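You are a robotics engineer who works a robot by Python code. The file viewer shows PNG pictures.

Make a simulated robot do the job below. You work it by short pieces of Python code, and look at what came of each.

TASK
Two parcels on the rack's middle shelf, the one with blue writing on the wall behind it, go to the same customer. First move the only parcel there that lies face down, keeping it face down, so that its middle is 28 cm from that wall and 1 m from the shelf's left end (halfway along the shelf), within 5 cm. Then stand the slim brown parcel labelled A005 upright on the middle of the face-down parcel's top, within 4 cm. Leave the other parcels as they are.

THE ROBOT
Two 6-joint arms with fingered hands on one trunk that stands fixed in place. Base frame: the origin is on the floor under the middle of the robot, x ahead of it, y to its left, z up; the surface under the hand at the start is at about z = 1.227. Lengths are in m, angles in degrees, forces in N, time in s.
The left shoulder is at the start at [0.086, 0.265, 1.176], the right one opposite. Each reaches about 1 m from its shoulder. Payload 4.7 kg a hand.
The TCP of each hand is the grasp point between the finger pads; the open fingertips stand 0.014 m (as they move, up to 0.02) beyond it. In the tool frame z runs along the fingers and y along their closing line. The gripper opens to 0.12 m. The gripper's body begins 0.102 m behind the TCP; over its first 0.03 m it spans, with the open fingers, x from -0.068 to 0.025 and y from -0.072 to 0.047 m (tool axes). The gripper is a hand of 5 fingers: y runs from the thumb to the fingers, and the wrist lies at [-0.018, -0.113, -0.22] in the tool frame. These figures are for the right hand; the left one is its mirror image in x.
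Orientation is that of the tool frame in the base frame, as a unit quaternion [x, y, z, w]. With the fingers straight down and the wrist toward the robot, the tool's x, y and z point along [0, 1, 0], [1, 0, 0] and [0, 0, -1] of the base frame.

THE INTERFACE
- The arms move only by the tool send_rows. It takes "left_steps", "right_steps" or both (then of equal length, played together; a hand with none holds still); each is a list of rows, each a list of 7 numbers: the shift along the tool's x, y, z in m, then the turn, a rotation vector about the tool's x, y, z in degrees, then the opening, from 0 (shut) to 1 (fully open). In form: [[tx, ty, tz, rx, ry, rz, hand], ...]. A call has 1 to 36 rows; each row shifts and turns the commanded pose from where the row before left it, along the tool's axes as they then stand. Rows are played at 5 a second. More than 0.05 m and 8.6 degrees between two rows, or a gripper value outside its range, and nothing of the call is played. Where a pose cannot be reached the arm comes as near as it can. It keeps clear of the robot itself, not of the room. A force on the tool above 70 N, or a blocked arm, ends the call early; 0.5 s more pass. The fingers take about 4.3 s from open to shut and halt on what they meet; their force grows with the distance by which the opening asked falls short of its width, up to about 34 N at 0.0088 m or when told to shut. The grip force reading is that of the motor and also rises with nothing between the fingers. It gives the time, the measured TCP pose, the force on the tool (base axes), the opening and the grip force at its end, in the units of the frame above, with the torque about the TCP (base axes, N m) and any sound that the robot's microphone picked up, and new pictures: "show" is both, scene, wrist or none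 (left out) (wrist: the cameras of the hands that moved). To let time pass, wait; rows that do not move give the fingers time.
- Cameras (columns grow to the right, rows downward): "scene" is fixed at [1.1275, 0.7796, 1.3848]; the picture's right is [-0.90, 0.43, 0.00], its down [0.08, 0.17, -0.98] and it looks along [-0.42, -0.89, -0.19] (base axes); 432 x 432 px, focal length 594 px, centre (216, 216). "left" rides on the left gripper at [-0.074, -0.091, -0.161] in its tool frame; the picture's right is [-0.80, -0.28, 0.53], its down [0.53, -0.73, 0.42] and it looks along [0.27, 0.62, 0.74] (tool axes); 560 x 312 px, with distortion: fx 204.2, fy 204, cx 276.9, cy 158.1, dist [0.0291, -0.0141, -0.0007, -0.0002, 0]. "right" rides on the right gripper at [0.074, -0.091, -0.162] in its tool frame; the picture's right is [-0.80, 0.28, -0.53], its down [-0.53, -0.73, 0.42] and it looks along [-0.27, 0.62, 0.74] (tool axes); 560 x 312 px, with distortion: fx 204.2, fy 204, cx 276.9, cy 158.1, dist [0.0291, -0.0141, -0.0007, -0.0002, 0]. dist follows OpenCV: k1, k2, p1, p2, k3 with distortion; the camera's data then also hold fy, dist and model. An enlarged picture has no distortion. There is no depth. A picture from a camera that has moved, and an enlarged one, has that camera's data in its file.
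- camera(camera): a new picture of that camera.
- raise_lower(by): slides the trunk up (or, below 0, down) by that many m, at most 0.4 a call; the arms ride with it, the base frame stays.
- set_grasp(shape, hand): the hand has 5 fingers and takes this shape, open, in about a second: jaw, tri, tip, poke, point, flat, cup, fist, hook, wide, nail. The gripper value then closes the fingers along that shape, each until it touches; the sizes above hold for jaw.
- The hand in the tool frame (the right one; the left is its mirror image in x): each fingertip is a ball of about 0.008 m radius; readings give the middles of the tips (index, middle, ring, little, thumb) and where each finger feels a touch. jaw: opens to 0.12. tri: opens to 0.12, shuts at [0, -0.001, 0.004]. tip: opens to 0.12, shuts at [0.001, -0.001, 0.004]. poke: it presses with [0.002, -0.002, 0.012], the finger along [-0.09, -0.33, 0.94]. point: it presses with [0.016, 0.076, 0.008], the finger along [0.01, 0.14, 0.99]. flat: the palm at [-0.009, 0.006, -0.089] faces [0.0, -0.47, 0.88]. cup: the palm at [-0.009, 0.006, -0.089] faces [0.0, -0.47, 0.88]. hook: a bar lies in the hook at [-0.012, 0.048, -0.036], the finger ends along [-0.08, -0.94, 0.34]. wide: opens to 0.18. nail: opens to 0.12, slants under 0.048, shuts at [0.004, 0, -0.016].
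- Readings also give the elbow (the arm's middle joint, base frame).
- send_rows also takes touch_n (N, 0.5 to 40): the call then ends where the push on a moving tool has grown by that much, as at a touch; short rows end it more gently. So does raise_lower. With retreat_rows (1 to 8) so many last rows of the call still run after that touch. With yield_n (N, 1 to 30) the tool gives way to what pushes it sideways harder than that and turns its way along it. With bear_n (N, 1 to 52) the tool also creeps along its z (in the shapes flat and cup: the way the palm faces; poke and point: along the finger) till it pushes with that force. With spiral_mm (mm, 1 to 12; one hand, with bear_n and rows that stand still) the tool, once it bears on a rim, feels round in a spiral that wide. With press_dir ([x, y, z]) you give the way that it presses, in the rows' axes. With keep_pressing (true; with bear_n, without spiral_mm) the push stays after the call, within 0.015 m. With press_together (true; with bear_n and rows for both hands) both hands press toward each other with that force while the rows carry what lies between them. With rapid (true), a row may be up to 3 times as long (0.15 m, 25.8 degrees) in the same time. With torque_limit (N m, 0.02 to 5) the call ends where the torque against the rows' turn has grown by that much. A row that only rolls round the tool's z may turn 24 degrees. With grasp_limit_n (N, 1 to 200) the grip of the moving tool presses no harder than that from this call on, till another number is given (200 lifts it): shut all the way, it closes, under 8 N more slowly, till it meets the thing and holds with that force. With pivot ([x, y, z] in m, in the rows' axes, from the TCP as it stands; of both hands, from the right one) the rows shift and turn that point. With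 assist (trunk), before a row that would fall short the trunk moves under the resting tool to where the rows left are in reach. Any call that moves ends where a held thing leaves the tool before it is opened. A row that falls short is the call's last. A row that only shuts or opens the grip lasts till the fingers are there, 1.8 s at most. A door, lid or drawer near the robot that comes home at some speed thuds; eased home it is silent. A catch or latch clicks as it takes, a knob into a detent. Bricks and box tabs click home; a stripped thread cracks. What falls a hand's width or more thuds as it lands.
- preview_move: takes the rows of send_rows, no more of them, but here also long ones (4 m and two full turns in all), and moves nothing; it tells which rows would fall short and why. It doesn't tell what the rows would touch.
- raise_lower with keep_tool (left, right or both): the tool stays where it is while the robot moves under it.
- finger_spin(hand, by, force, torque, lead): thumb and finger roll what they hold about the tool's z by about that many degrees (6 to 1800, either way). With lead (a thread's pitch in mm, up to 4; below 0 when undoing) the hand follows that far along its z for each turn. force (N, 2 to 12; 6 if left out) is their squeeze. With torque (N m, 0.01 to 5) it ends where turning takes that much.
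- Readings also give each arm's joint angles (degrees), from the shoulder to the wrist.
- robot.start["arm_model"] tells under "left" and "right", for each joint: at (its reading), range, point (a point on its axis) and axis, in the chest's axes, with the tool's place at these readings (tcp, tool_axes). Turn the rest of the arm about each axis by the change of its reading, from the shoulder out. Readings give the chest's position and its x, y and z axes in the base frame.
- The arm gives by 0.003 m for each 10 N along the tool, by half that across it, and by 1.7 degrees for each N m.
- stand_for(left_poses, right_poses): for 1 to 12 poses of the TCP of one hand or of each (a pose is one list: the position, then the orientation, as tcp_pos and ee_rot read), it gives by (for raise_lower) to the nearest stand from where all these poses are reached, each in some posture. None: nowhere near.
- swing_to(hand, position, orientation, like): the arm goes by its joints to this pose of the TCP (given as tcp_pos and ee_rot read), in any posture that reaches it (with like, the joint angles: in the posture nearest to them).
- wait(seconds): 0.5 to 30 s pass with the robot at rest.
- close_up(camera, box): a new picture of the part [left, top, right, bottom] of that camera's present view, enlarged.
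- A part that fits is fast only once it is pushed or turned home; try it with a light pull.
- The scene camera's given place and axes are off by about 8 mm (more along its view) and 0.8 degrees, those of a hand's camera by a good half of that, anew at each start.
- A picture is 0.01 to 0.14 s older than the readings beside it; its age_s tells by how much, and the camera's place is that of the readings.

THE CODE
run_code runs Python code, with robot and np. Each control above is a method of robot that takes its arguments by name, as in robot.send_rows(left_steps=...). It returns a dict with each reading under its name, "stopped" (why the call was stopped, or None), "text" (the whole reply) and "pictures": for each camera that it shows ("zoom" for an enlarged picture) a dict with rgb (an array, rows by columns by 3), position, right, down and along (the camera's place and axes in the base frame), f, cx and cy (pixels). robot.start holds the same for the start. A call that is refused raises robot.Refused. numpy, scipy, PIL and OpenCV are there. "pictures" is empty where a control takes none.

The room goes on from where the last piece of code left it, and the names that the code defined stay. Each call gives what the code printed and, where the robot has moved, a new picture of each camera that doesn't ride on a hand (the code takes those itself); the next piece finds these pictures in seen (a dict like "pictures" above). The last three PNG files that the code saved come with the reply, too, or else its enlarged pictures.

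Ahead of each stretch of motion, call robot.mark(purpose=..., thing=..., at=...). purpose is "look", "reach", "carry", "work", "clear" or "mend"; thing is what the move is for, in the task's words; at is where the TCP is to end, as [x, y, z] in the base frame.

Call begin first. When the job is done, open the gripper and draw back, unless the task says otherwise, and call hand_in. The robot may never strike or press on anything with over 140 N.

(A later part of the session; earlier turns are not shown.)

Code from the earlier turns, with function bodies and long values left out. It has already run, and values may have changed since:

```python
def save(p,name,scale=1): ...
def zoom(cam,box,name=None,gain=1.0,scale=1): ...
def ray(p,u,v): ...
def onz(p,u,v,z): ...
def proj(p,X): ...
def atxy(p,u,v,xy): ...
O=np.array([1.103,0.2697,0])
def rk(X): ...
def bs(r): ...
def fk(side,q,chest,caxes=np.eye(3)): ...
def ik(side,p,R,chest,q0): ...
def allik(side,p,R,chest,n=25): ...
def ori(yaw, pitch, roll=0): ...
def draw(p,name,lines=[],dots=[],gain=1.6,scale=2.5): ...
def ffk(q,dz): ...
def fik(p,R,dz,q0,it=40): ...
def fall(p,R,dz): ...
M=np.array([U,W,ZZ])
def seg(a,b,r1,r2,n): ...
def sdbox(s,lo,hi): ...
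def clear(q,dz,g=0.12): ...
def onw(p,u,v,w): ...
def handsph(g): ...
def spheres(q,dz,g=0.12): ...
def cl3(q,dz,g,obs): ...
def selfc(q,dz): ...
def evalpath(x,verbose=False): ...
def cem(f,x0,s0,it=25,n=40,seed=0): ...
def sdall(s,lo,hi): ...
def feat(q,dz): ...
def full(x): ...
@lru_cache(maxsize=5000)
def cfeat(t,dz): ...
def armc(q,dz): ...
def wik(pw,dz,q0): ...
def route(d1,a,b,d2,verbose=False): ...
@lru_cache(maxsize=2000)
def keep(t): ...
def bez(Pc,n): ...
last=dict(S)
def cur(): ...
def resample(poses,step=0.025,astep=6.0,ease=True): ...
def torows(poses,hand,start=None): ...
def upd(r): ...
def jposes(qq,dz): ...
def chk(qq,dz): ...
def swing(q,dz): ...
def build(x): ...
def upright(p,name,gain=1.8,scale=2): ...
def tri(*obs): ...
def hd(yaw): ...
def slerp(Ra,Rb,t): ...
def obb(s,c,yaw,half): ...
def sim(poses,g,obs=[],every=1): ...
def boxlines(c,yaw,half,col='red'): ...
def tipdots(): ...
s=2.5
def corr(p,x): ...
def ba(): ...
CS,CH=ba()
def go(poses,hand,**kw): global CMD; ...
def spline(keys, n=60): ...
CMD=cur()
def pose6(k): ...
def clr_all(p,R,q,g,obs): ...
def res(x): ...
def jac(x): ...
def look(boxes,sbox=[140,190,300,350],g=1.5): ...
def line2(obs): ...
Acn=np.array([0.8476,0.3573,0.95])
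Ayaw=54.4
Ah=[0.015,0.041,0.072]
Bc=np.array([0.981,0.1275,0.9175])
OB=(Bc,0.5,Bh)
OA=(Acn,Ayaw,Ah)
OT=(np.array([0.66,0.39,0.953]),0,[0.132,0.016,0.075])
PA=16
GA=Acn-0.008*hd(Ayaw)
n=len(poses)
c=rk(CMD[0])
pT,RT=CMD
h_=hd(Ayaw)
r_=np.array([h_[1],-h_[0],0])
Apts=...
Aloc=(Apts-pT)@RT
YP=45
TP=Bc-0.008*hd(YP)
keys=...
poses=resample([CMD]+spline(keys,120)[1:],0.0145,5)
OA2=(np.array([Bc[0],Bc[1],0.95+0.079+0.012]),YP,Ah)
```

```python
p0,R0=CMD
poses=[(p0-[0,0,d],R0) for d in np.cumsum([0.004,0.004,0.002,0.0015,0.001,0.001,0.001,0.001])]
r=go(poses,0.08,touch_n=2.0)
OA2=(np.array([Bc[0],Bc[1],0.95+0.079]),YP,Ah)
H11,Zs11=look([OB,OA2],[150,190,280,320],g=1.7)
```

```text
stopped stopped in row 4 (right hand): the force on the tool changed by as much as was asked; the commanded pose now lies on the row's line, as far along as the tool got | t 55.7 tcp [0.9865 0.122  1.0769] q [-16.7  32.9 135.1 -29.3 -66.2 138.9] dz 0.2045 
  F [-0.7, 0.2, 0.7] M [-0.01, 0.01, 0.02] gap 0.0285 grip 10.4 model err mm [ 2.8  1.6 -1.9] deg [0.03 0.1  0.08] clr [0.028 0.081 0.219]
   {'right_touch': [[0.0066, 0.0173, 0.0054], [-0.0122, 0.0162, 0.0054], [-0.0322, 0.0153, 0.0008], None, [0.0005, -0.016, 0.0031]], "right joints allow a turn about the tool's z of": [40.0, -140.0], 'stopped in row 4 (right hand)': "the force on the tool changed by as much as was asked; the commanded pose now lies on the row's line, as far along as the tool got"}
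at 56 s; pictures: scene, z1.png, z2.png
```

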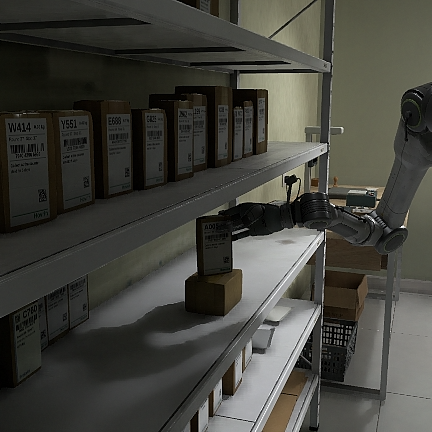

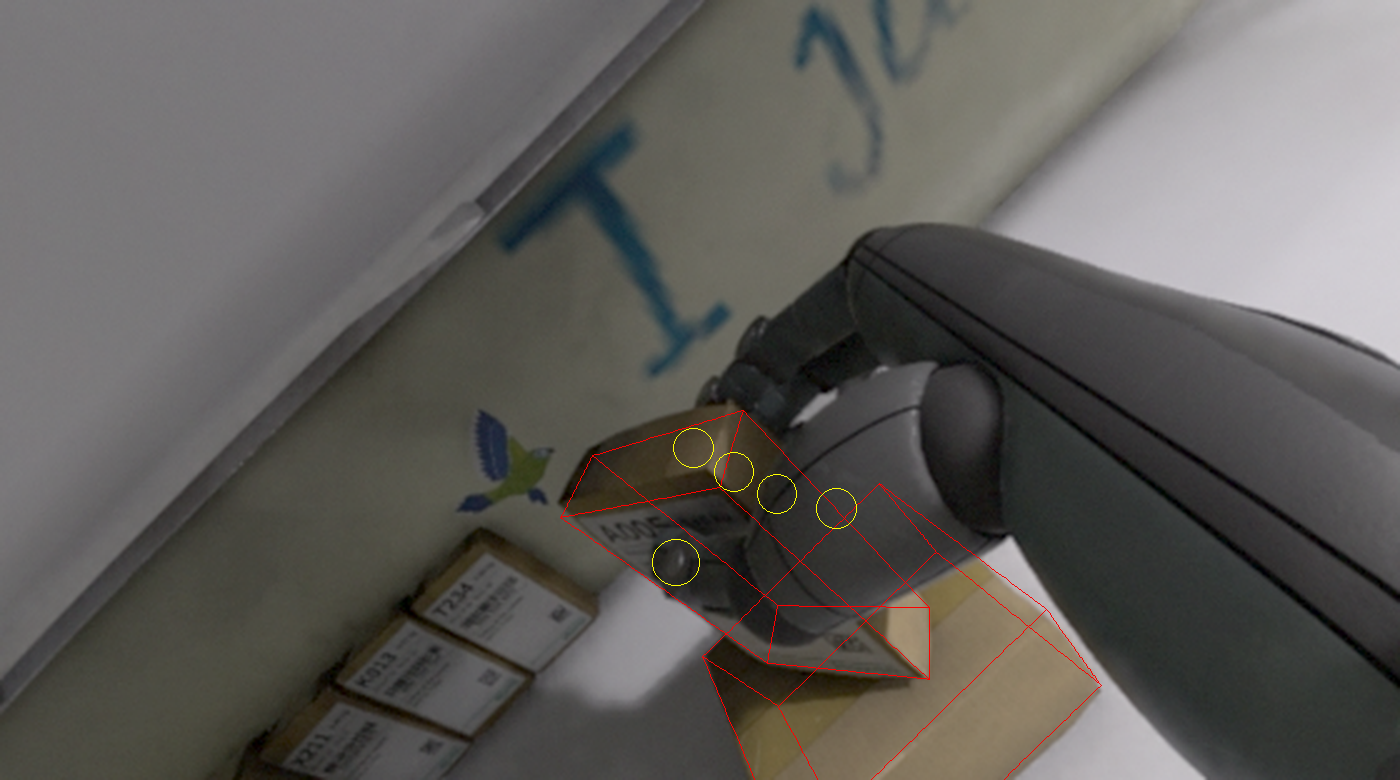

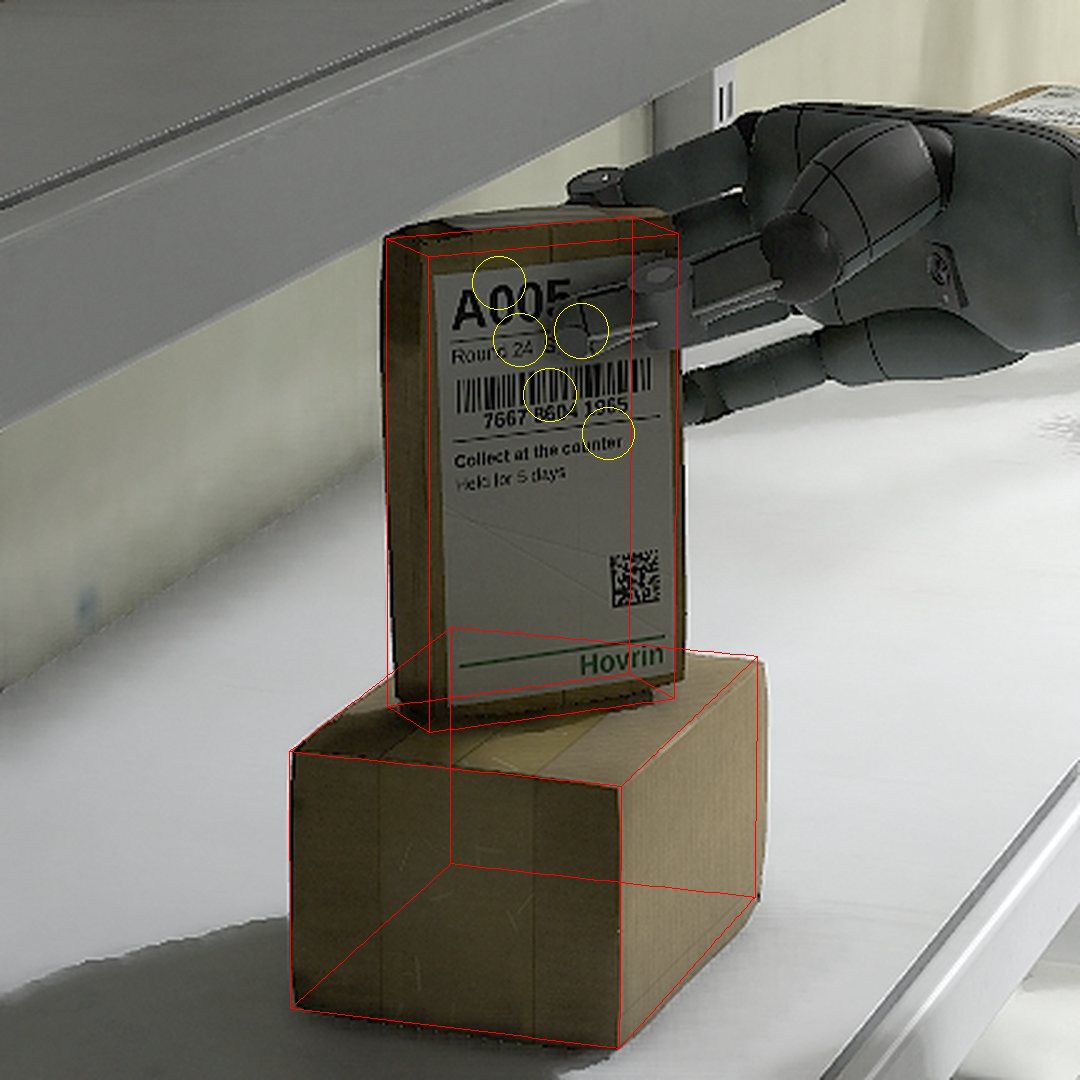

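```python
r=upd(robot.wait(seconds=0.5))
Zb=corr(zoom('scene',[178,245,250,317],'z1.png',2.0,2.5),CS)
Hb=corr(zoom('right',[280,220,400,300],'z2.png',1.8,2.5),CH)
Zc=corr(zoom('scene',[178,208,250,280]),CS); draw(Zc,'z3.png',boxlines(np.array([Bc[0],Bc[1],0.95+0.084]),YP,Ah),gain=2)
```

```text
stopped None | t 56.2 tcp [0.9867 0.1218 1.0767] q [-16.7  33.  135.1 -29.2 -66.2 138.9] dz 0.2045 
  F [0.3, 0.0, -0.9] M [0.01, 0.0, 0.0] gap 0.0287 grip 9.6 model err mm [ 2.4  1.7 -2.2] deg [0.04 0.22 0.01] clr [0.027 0.08  0.219]
   {'left_mean force': [0.05, -0.33, -0.09], 'right_mean force': [-0.22, 0.42, -0.32], 'right_touch': [[0.0072, 0.017, 0.0059], [-0.0126, 0.0159, 0.004], [-0.0325, 0.0148, -0.0003], [-0.0507, 0.0135, -0.0149], [0.0004, -0.0166, 0.0024]]}
z1.png (432, 432, 3) {'position': array([1.1275, 0.7796, 1.3848]), 'right': array([-0.9035,  0.4285,  0.    ]), 'down': array([ 0.0801,  0.1688, -0.9824]), 'along': array([-0.4209, -0.8876, -0.1869]), 'f': 3560.7, 'cx': 228.0, 'cy': -174.0, 'age_s': 0.079}
z2.png (312, 560, 3) {'position': array([ 0.3619, -0.4281,  1.1939]), 'right': array([-0.7253, -0.2903, -0.6243]), 'down': array([ 0.2526,  0.7314, -0.6335]), 'along': array([ 0.6404, -0.6171, -0.4571]), 'f': 802.4, 'cx': 34.3, 'cy': -241.5, 'age_s': 0.079}
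None (432, 432, 3) {'position': array([1.1275, 0.7796, 1.3848]), 'right': array([-0.9035,  0.4285,  0.    ]), 'down': array([ 0.0801,  0.1688, -0.9824]), 'along': array([-0.4209, -0.8876, -0.1869]), 'f': 3560.7, 'cx': 228.0, 'cy': 48.0, 'age_s': 0.079}
at 56 s; pictures: scene, z1.png, z2.png, z3.png
```

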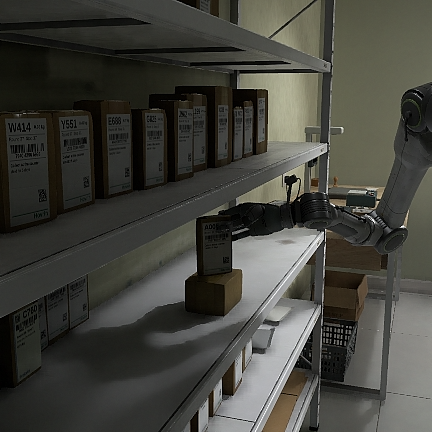

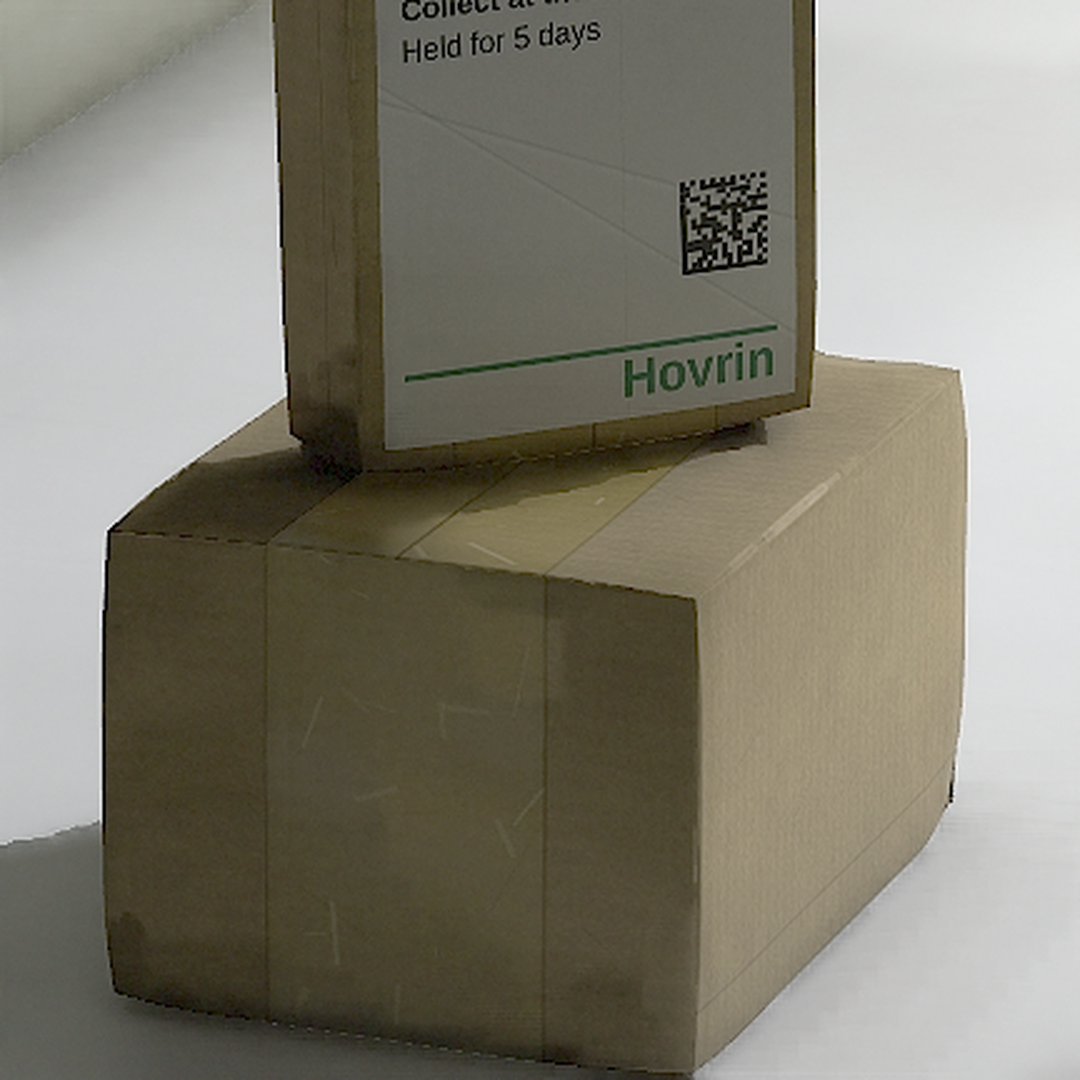

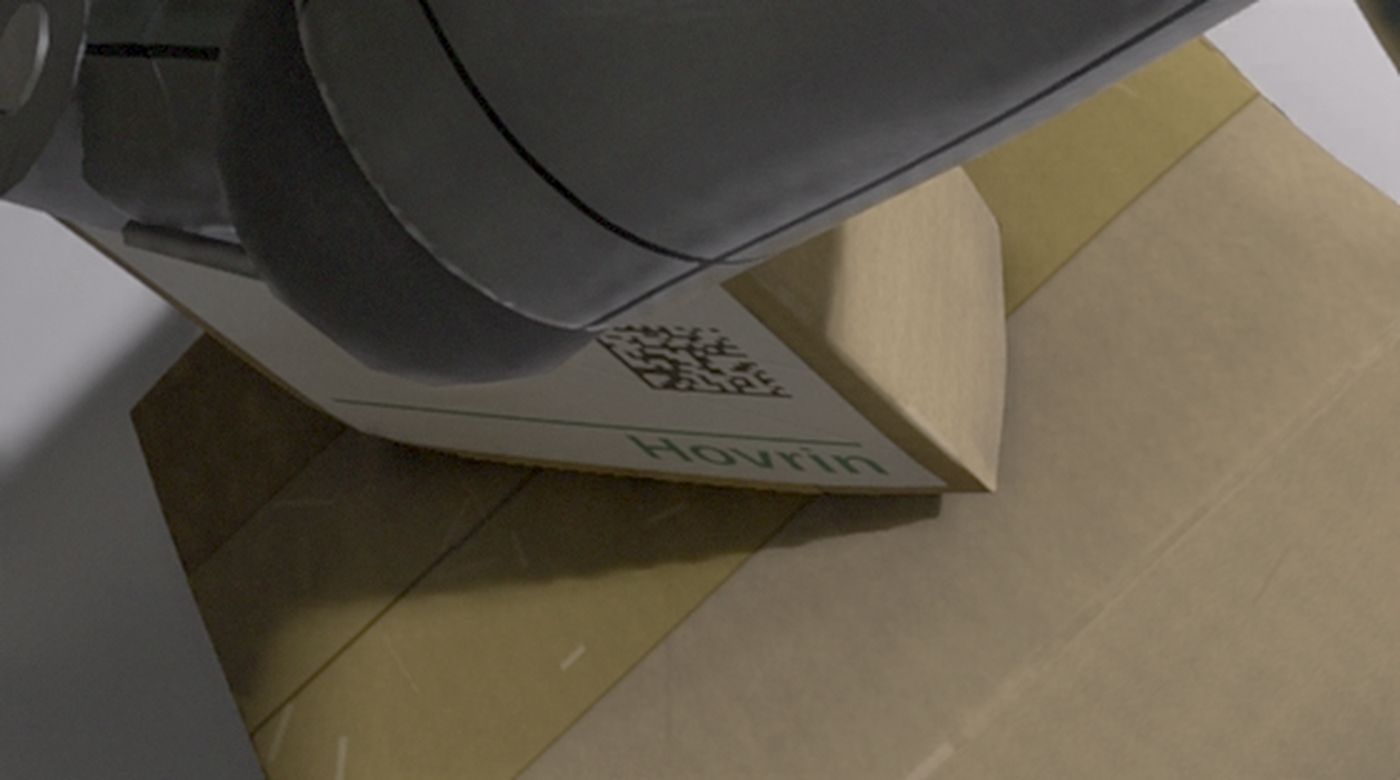

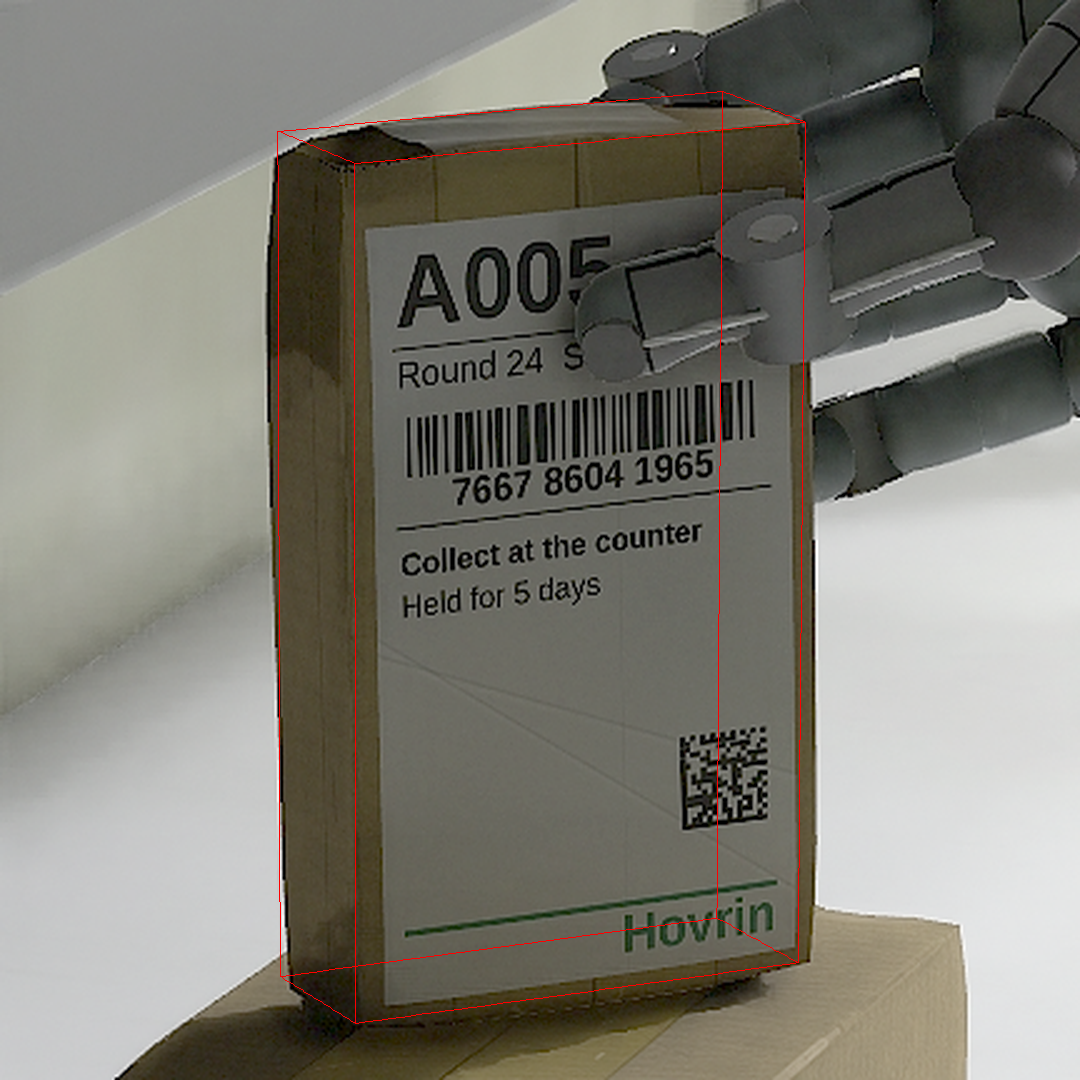

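```python
p0,R0=CMD; pz=(p0-[0,0,0.0007],R0)
robot.mark(purpose='clear',thing='the slim brown parcel labelled A005',at=pz[0].tolist())
r=go([pz,pz,pz],[0.08,0.18,0.225])
print(last['right_fingertips'])
Zc=corr(zoom('scene',[178,208,250,280]),CS); draw(Zc,'z1.png',boxlines(np.array([Bc[0],Bc[1],0.95+0.084]),YP,Ah),gain=2)
Hb=corr(zoom('right',[200,120,400,300],'z2.png',1.8,2.5),CH)
```

```text
stopped None | t 57.7 tcp [0.9873 0.1217 1.0771] q [-16.8  32.9 135.1 -29.3 -66.  139. ] dz 0.2045 
  F [0.5, 0.8, 0.8] M [0.01, 0.0, 0.0] gap 0.0393 grip 0.0 model err mm [ 2.3  0.9 -1.5] deg [-0.11  0.33 -0.11] clr [0.028 0.081 0.219]
   {'left_mean force': [-0.17, 0.02, 0.0], 'right_mean force': [-0.23, 0.25, 0.05], "right joints allow a turn about the tool's z of": [40.0, -140.0]}
[[0.0072, 0.0284, 0.0044], [-0.0126, 0.0279, 0.0048], [-0.0324, 0.0289, 0.0006], [-0.0512, 0.0301, -0.015], [0.0005, -0.0282, 0.0038]]
None (432, 432, 3) {'position': array([1.1275, 0.7796, 1.3848]), 'right': array([-0.9035,  0.4285,  0.    ]), 'down': array([ 0.0801,  0.1688, -0.9824]), 'along': array([-0.4209, -0.8876, -0.1869]), 'f': 3560.7, 'cx': 228.0, 'cy': 48.0, 'age_s': 0.088}
z2.png (312, 560, 3) {'position': array([ 0.3608, -0.4276,  1.1929]), 'right': array([-0.7255, -0.2893, -0.6244]), 'down': array([ 0.2528,  0.7319, -0.6328]), 'along': array([ 0.6402, -0.617 , -0.4579]), 'f': 356.1, 'cx': 240.2, 'cy': 66.3, 'age_s': 0.087}
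at 58 s; pictures: scene, z1.png, z2.png
```

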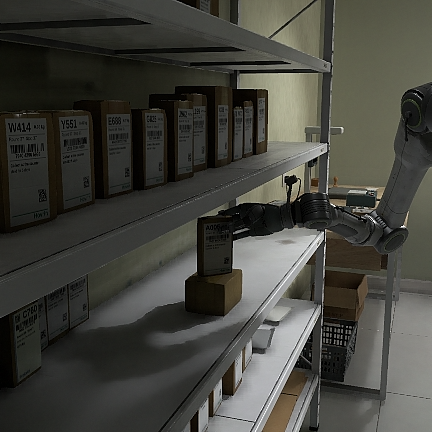

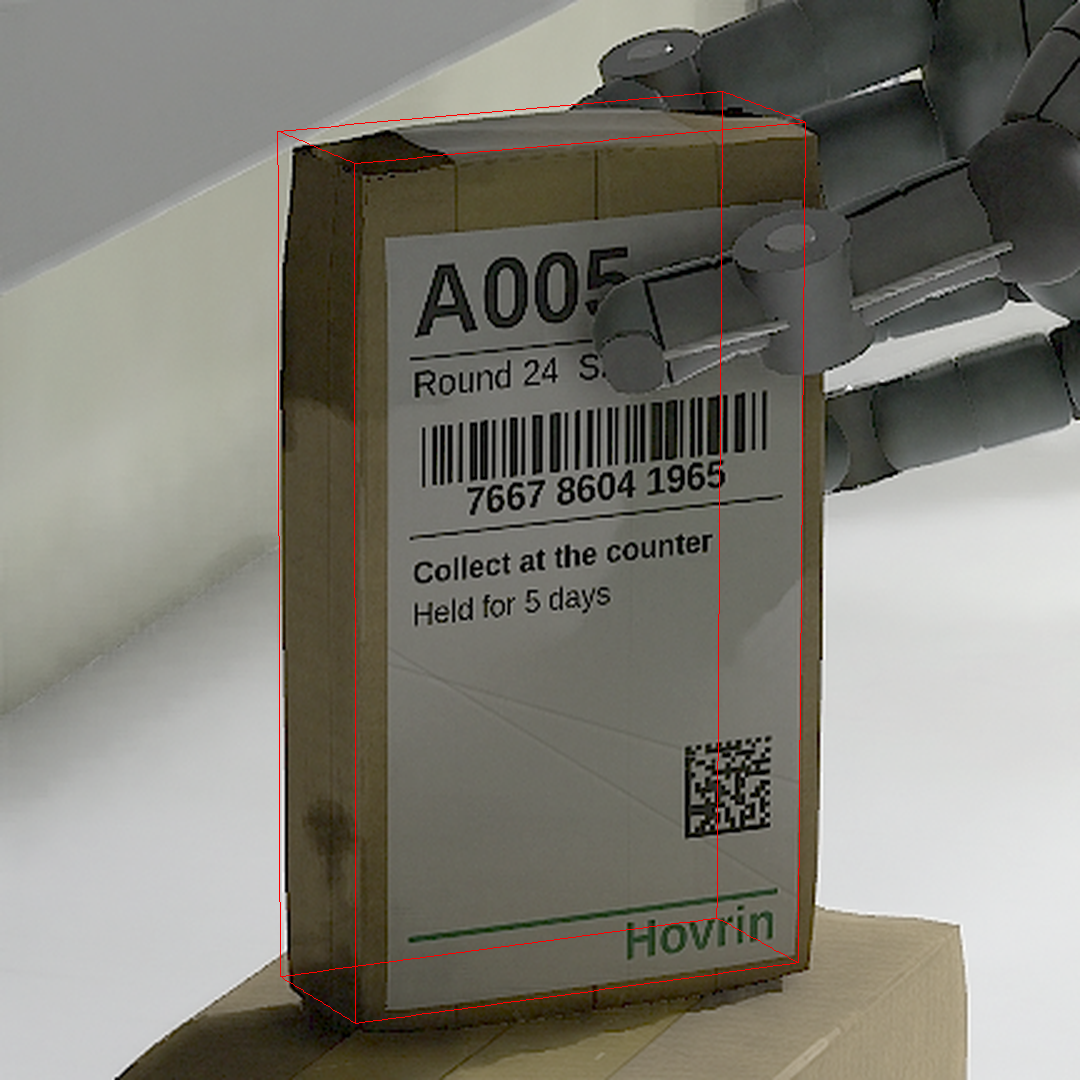

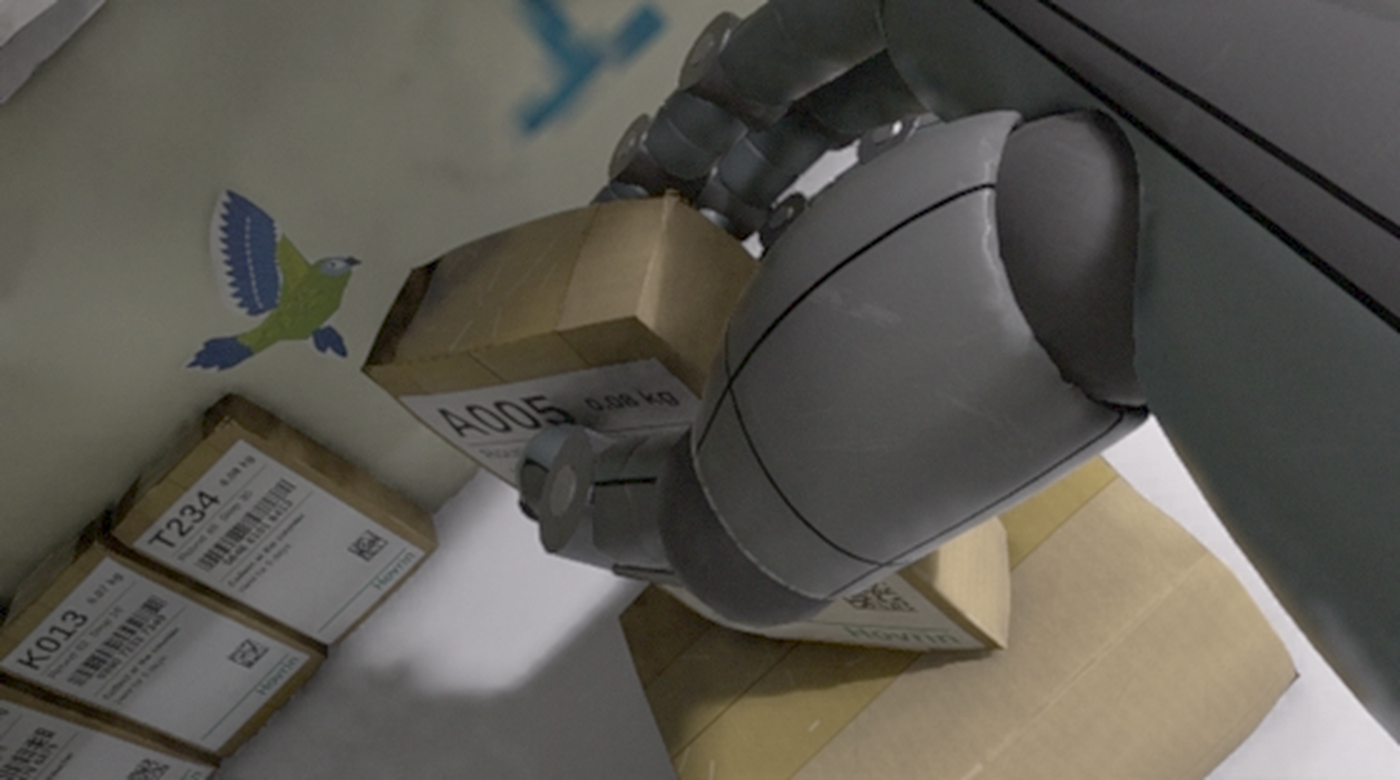

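```python
t=tri((Hb,637/s,317/s),(Zc,815/s,133/s)); b=tri((Hb,1006/s,648/s),(Zc,809/s,968/s)); tl=tri((Hb,363/s,370/s),(Zc,365/s,177/s))
print(t,b,tl); d=t[0]-b[0]; h_=hd(YP); r_=np.array([h_[1],-h_[0],0])
print('lean along heading',np.degrees(d@h_/d[2]),'toward fingers',np.degrees(d@r_/d[2]))
d0=np.array([0.872,0.3228,1.0215])-[0.8739,0.3227,0.8773]; h0=hd(Ayaw); print('as it stood on the shelf',np.degrees(d0@h0/d0[2]),np.degrees(d0@np.array([h0[1],-h0[0],0])/d0[2]))
c=rk(CMD[0]); OA3=(np.array([Bc[0],Bc[1],0.95+0.083]),YP,Ah)
k1=c-0.05*hd(YP)+[0,0,-0.003]; k2=c-0.10*hd(YP)+[0,0,-0.025]
keys=[[*c,YP,PA],[*k1,YP+1,PA-1],[*k2,YP+8,PA-3],[1.11,-0.01,1.02,68,12]]
poses=resample([CMD]+spline(keys,80)[1:],0.018,5); n=len(poses); hand=np.interp(np.arange(n),[0,n-1],[0.4,0.67])
sim(poses,hand*0.18,[OB,OA3])
print(robot.preview_move(right_steps=torows(poses,hand,start=CMD))['text'])
```

```text
(array([1.0001, 0.0862, 1.1037]), [0.0005, 0.0005]) (array([1.0009, 0.0862, 0.9605]), [0.0004, 0.0004]) (array([0.9426, 0.1445, 1.1032]), [0.0004, 0.0004])
lean along heading 0.22633650406181754 toward fingers -0.2263365040618176
as it stood on the shelf 0.6369700318711254 -0.4071590538683492
0 [0.993 0.116 1.076] [-18.  33. 136. -30. -66. 140.]  shelf 0.143 beam 0.033 wall 0.246 [0.064, 0.018]
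1 [1.005 0.104 1.075] [-21.  34. 137. -31. -65. 142.]  shelf 0.142 beam 0.045 wall 0.254 [0.063, 0.024]
2 [1.017 0.091 1.074] [-24.  34. 138. -32. -63. 144.]  shelf 0.140 beam 0.058 wall 0.266 [0.065, 0.024]
3 [1.029 0.079 1.071] [-27.  35. 138. -33. -60. 147.]  shelf 0.137 beam 0.070 wall 0.274 [0.067, 0.034]
4 [1.041 0.068 1.064] [-31.  36. 138. -36. -55. 152.]  shelf 0.129 beam 0.080 wall 0.284 [0.067, 0.042]
5 [1.052 0.057 1.055] [-35.  38. 136. -39. -50. 157.]  shelf 0.120 beam 0.090 wall 0.294 [0.067, 0.051]
6 [1.062 0.046 1.048] [-39.  39. 135. -42. -45. 163.]  shelf 0.113 beam 0.098 wall 0.300 [0.068, 0.064]
7 [1.073 0.034 1.042] [-42.  41. 133. -47. -40. 169.]  shelf 0.106 beam 0.105 wall 0.311 [0.069, 0.074]
8 [1.084 0.022 1.035] [-45.  42. 132. -53. -36. 172.] IKERR shelf 0.102 beam 0.109 wall 0.318 [0.076, 0.085]
9 [1.095 0.009 1.029] [-48.  44. 130. -62. -32. 172.] IKERR shelf 0.100 beam 0.110 wall 0.330 [0.082, 0.094]
10 [ 1.105 -0.004  1.023] [-51.  46. 127. -73. -29. 172.] IKERR shelf 0.104 beam 0.111 wall 0.334 [0.089, 0.104]
11 [ 1.11 -0.01  1.02] [-52.  47. 126. -79. -28. 172.] IKERR shelf 0.099 beam 0.112 wall 0.337 [0.092, 0.109]
right hand would fall short: row 9, 10, 11, 12 (row 9: joint 6 at its end (1 is at the shoulder); short by 0.008 m and 1.0 degrees; another posture of the arm reaches the last pose; with assist the robot looks for a place from which the rows are in reach)
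right fingertips at the last pose, as now bent (base frame): [[0.333, -0.537, 1.026], [0.329, -0.539, 1.006], [0.322, -0.543, 0.989], [0.305, -0.551, 0.973], [0.308, -0.486, 1.02]]
at 58 s; pictures: scene
```

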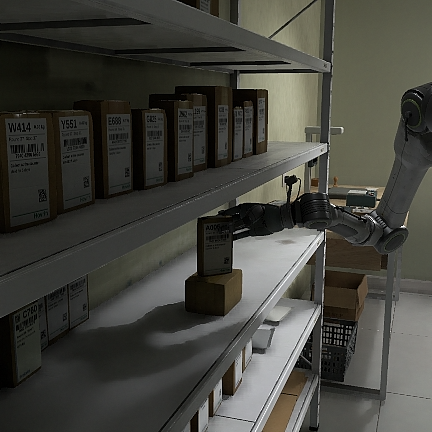

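```python
K=[np.r_[c,YP,PA,0],np.r_[c-0.06*hd(YP),YP,PA,0],np.r_[c-0.11*hd(YP)+[0,0,-0.015],YP+2,PA,-4],np.array([1.10,-0.005,1.03,58,14,-22])]
poses=resample([CMD]+[pose6(k) for k in bez(K,60)[1:]],0.018,5); n=len(poses); hand=np.interp(np.arange(n),[0,n-1],[0.4,0.67])
sim(poses,hand*0.18,[OB,OA3])
tx=robot.preview_move(right_steps=torows(poses,hand,start=CMD))['text']; print(tx)
if tx.startswith('every row'):
    robot.mark(purpose='clear',thing='the slim brown parcel labelled A005',at=poses[-1][0].tolist())
    r=go([CMD]+poses,np.r_[0.37,hand])
    H12,Zs12=look([OB,OA3],[150,190,280,320],g=1.6)
    Z13=zoom('scene',[0,230,160,390],'z3.png',1.5,2)
```

```text
0 [0.992 0.116 1.076] [-18.  33. 136. -29. -66. 140.]  shelf 0.143 beam 0.032 wall 0.245 [0.064, 0.018]
1 [1.004 0.104 1.075] [-20.  34. 137. -30. -65. 141.]  shelf 0.142 beam 0.044 wall 0.253 [0.064, 0.023]
2 [1.016 0.093 1.074] [-23.  34. 138. -32. -64. 142.]  shelf 0.141 beam 0.057 wall 0.265 [0.065, 0.024]
3 [1.027 0.081 1.071] [-26.  34. 139. -33. -61. 144.]  shelf 0.139 beam 0.068 wall 0.273 [0.069, 0.032]
4 [1.038 0.069 1.068] [-30.  35. 139. -36. -58. 146.]  shelf 0.137 beam 0.072 wall 0.284 [0.074, 0.04]
5 [1.049 0.057 1.063] [-33.  35. 138. -39. -54. 148.]  shelf 0.134 beam 0.075 wall 0.295 [0.079, 0.05]
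6 [1.06  0.046 1.058] [-37.  36. 137. -44. -50. 152.]  shelf 0.132 beam 0.080 wall 0.303 [0.084, 0.063]
7 [1.07  0.034 1.053] [-40.  36. 136. -50. -45. 157.]  shelf 0.129 beam 0.085 wall 0.314 [0.087, 0.074]
8 [1.079 0.022 1.046] [-43.  36. 133. -59. -40. 163.]  shelf 0.127 beam 0.090 wall 0.320 [0.093, 0.085]
9 [1.088 0.01  1.039] [-46.  37. 131. -70. -36. 172.] IKERR shelf 0.125 beam 0.097 wall 0.330 [0.097, 0.095]
10 [ 1.096 -0.     1.033] [-48.  37. 128. -83. -34. 172.] IKERR shelf 0.113 beam 0.098 wall 0.333 [0.106, 0.101]
11 [ 1.1   -0.005  1.03 ] [-48.  38. 126. -89. -33. 172.] IKERR shelf 0.102 beam 0.098 wall 0.336 [0.108, 0.104]
right hand would fall short: row 11, 12 (row 11: joint 6 at its end (1 is at the shoulder); short by 0.013 m and 4.0 degrees; another posture of the arm reaches the last pose; with assist the robot looks for a place from which the rows are in reach)
right fingertips at the last pose, as now bent (base frame): [[0.341, -0.531, 1.045], [0.338, -0.539, 1.027], [0.331, -0.549, 1.012], [0.315, -0.561, 0.999], [0.322, -0.484, 1.019]]
at 58 s; pictures: scene
```

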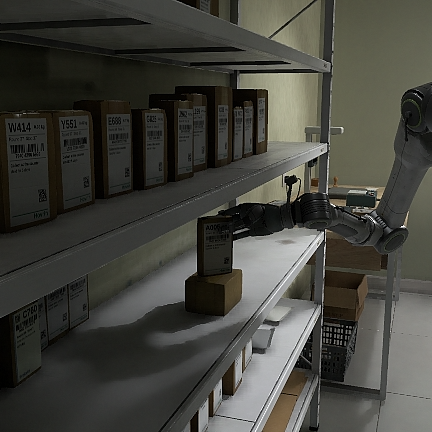

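```python
K=[np.r_[c,YP,PA,0],np.r_[c-0.06*hd(YP),YP,PA,0],np.r_[c-0.11*hd(YP)+[0,0,-0.015],YP+4,PA+2,-4],np.array([1.085,-0.005,1.025,66,26,-15])]
poses=resample([CMD]+[pose6(k) for k in bez(K,60)[1:]],0.018,5); n=len(poses); hand=np.interp(np.arange(n),[0,n-1],[0.4,0.67])
sim(poses,hand*0.18,[OB,OA3])
tx=robot.preview_move(right_steps=torows(poses,hand,start=CMD))['text']; print(tx)
```

```text
0 [0.992 0.116 1.076] [-18.  33. 136. -29. -66. 140.]  shelf 0.143 beam 0.032 wall 0.245 [0.064, 0.018]
1 [1.004 0.104 1.075] [-20.  34. 137. -30. -65. 141.]  shelf 0.142 beam 0.044 wall 0.253 [0.064, 0.023]
2 [1.016 0.093 1.074] [-23.  35. 138. -31. -64. 142.]  shelf 0.141 beam 0.056 wall 0.265 [0.065, 0.024]
3 [1.027 0.081 1.071] [-27.  36. 139. -32. -62. 144.]  shelf 0.139 beam 0.066 wall 0.273 [0.069, 0.031]
4 [1.038 0.068 1.067] [-30.  37. 139. -33. -59. 145.]  shelf 0.137 beam 0.069 wall 0.284 [0.073, 0.038]
5 [1.048 0.056 1.062] [-34.  38. 139. -34. -56. 147.]  shelf 0.134 beam 0.072 wall 0.295 [0.077, 0.047]
6 [1.057 0.044 1.056] [-37.  40. 139. -37. -51. 149.]  shelf 0.131 beam 0.076 wall 0.302 [0.08, 0.058]
7 [1.066 0.031 1.049] [-41.  42. 138. -40. -47. 152.]  shelf 0.127 beam 0.079 wall 0.313 [0.08, 0.066]
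8 [1.073 0.02  1.042] [-44.  44. 137. -44. -42. 154.]  shelf 0.123 beam 0.083 wall 0.319 [0.082, 0.073]
9 [1.078 0.009 1.035] [-47.  46. 135. -48. -37. 158.]  shelf 0.120 beam 0.088 wall 0.328 [0.081, 0.078]
10 [ 1.083 -0.     1.028] [-49.  47. 133. -54. -33. 162.]  shelf 0.117 beam 0.092 wall 0.331 [0.081, 0.081]
11 [ 1.085 -0.005  1.025] [-50.  48. 133. -57. -31. 164.]  shelf 0.116 beam 0.094 wall 0.335 [0.081, 0.083]
every row is in reach
right fingertips at the last pose, as now bent (base frame): [[0.357, -0.52, 1.036], [0.351, -0.527, 1.018], [0.341, -0.537, 1.004], [0.323, -0.551, 0.994], [0.328, -0.474, 1.017]]
at 58 s; pictures: scene
```

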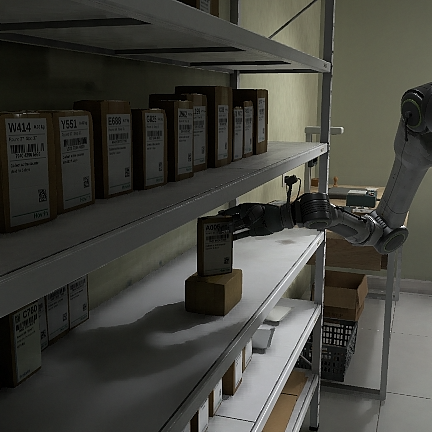

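```python
robot.mark(purpose='clear',thing='the slim brown parcel labelled A005',at=poses[-1][0].tolist())
r=go([CMD]+poses,np.r_[0.37,hand])
H12,Zs12=look([OB,OA3],[150,190,280,320],g=1.6)
Z13=zoom('scene',[0,230,160,390],'z3.png',1.5,2)
```

```text
stopped None | t 61.4 tcp [ 1.0855 -0.0043  1.0257] q [-49.6  48.2 132.5 -56.8 -31.2 164.1] dz 0.204 
  F [-0.2, 0.0, 0.1] M [0.0, 0.03, -0.02] gap 0.1195 grip 0.1 model err mm [2.2 1.2 0.4] deg [ 0.12  0.03 -0.11] clr [0.093 0.168 0.205]
   {"right joints allow a turn about the tool's z of": [40.0, -10.0]}
z3.png (432, 432, 3) {'position': array([1.1275, 0.7796, 1.3848]), 'right': array([-0.9035,  0.4285,  0.    ]), 'down': array([ 0.0801,  0.1688, -0.9824]), 'along': array([-0.4209, -0.8876, -0.1869]), 'f': 1602.3, 'cx': 583.2, 'cy': -37.8, 'age_s': 0.102}
at 61 s; pictures: scene, z1.png, z2.png, z3.png
```

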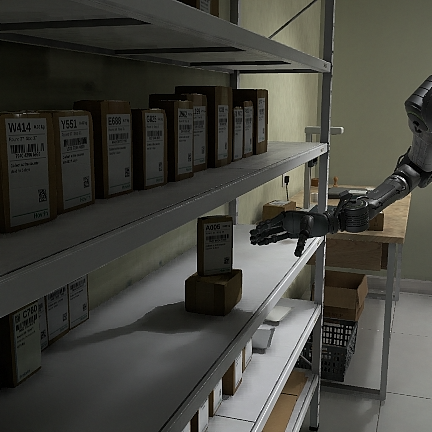

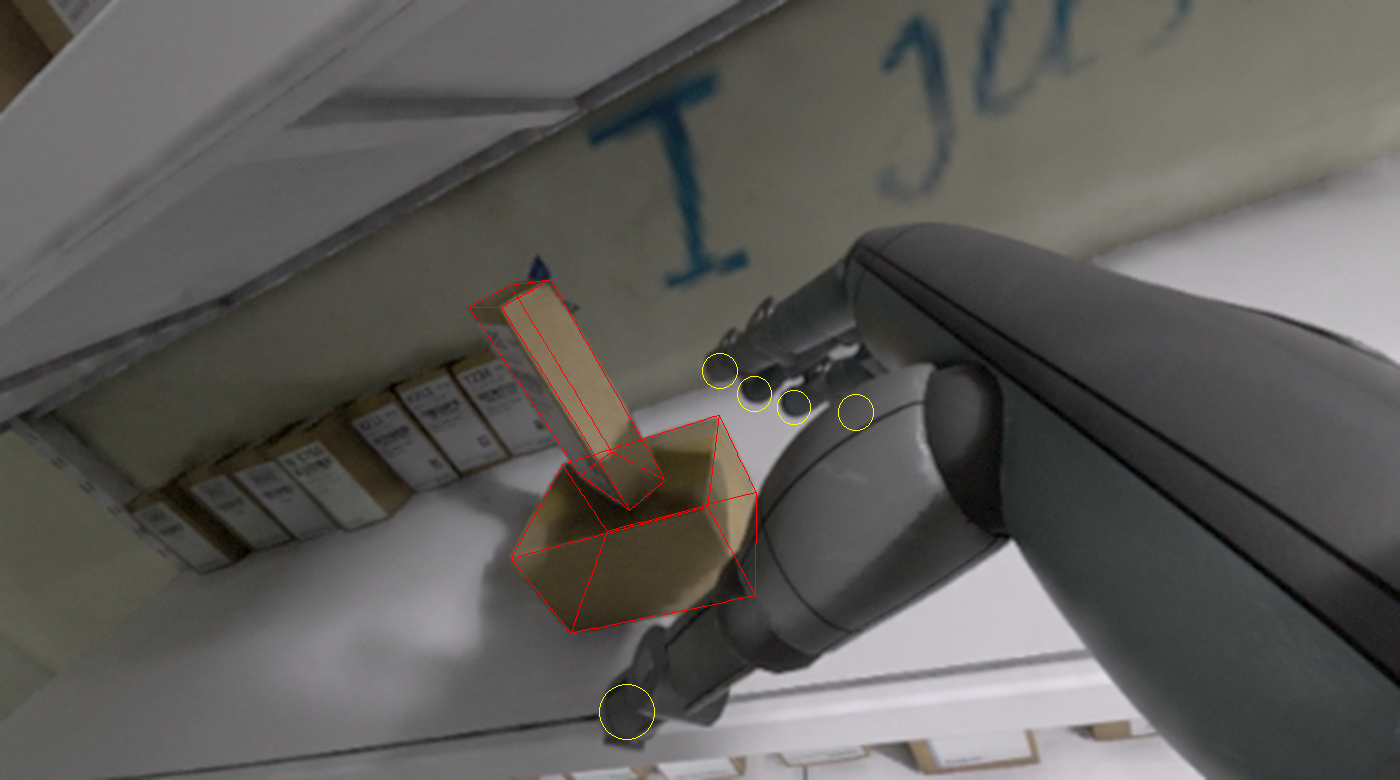

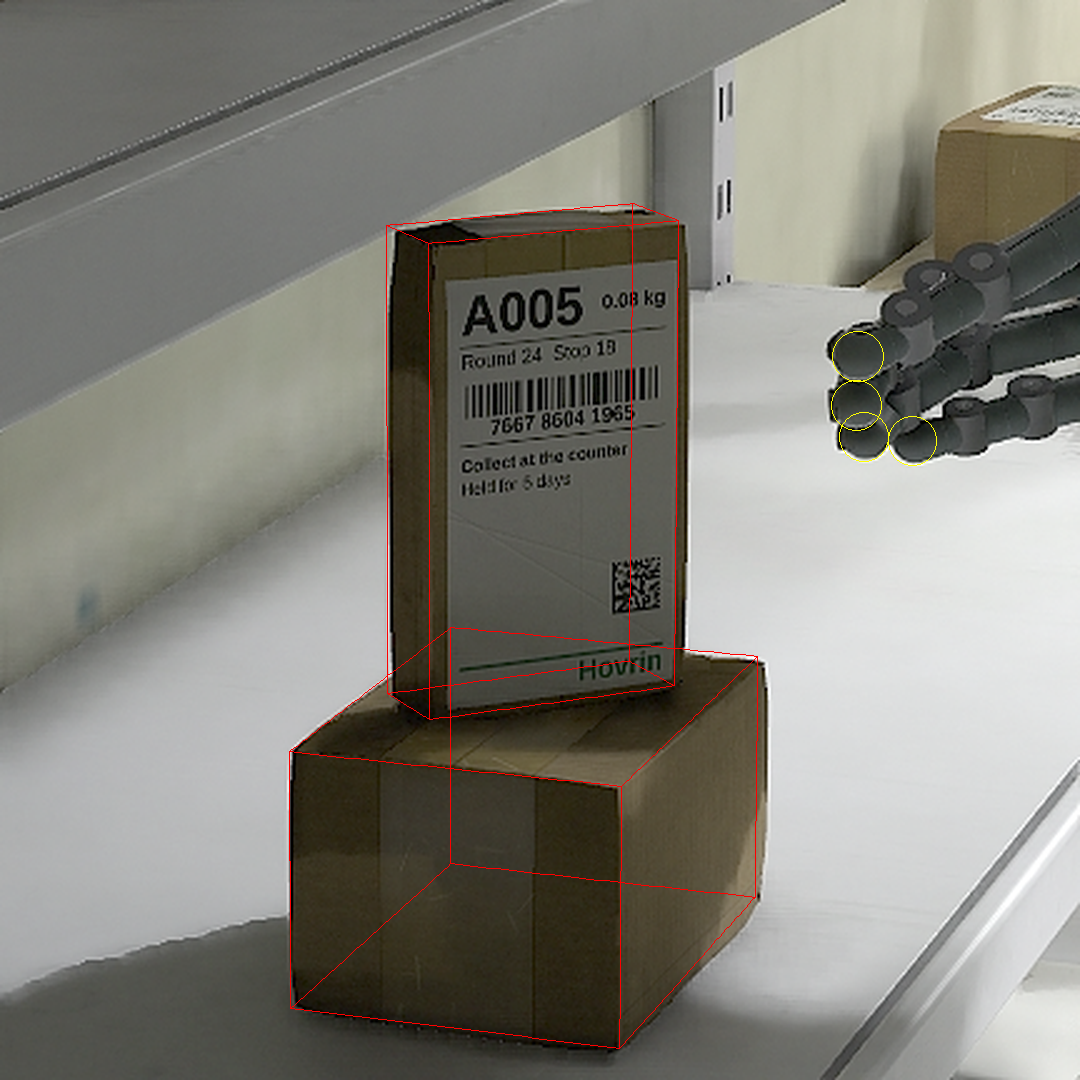

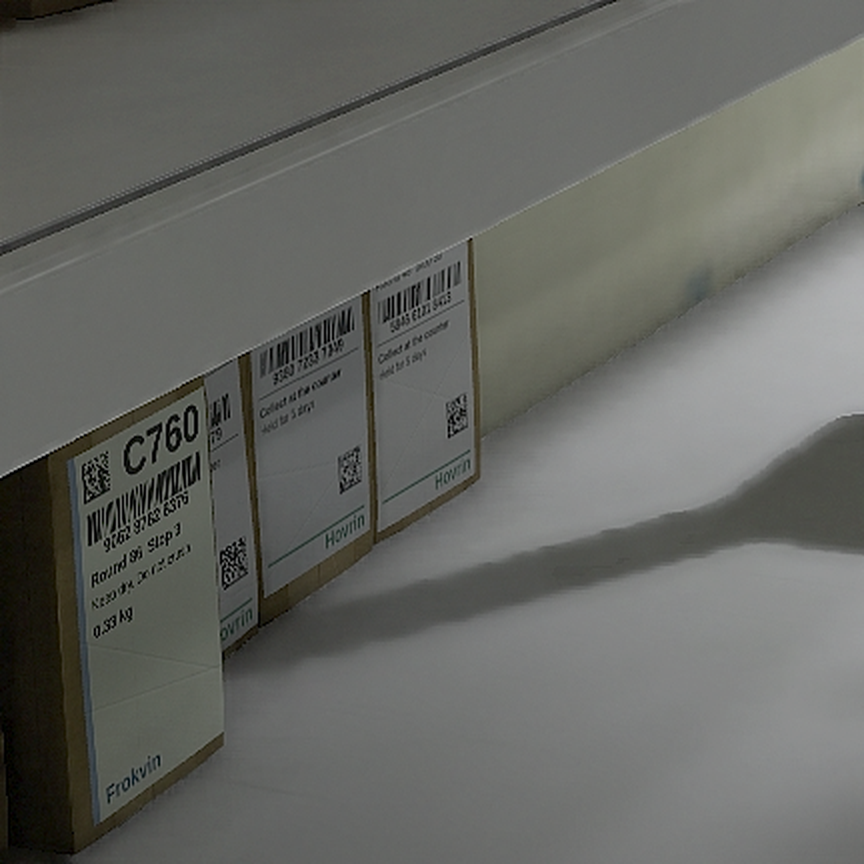

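Request:
hand_in()

```text
Handed in.
```

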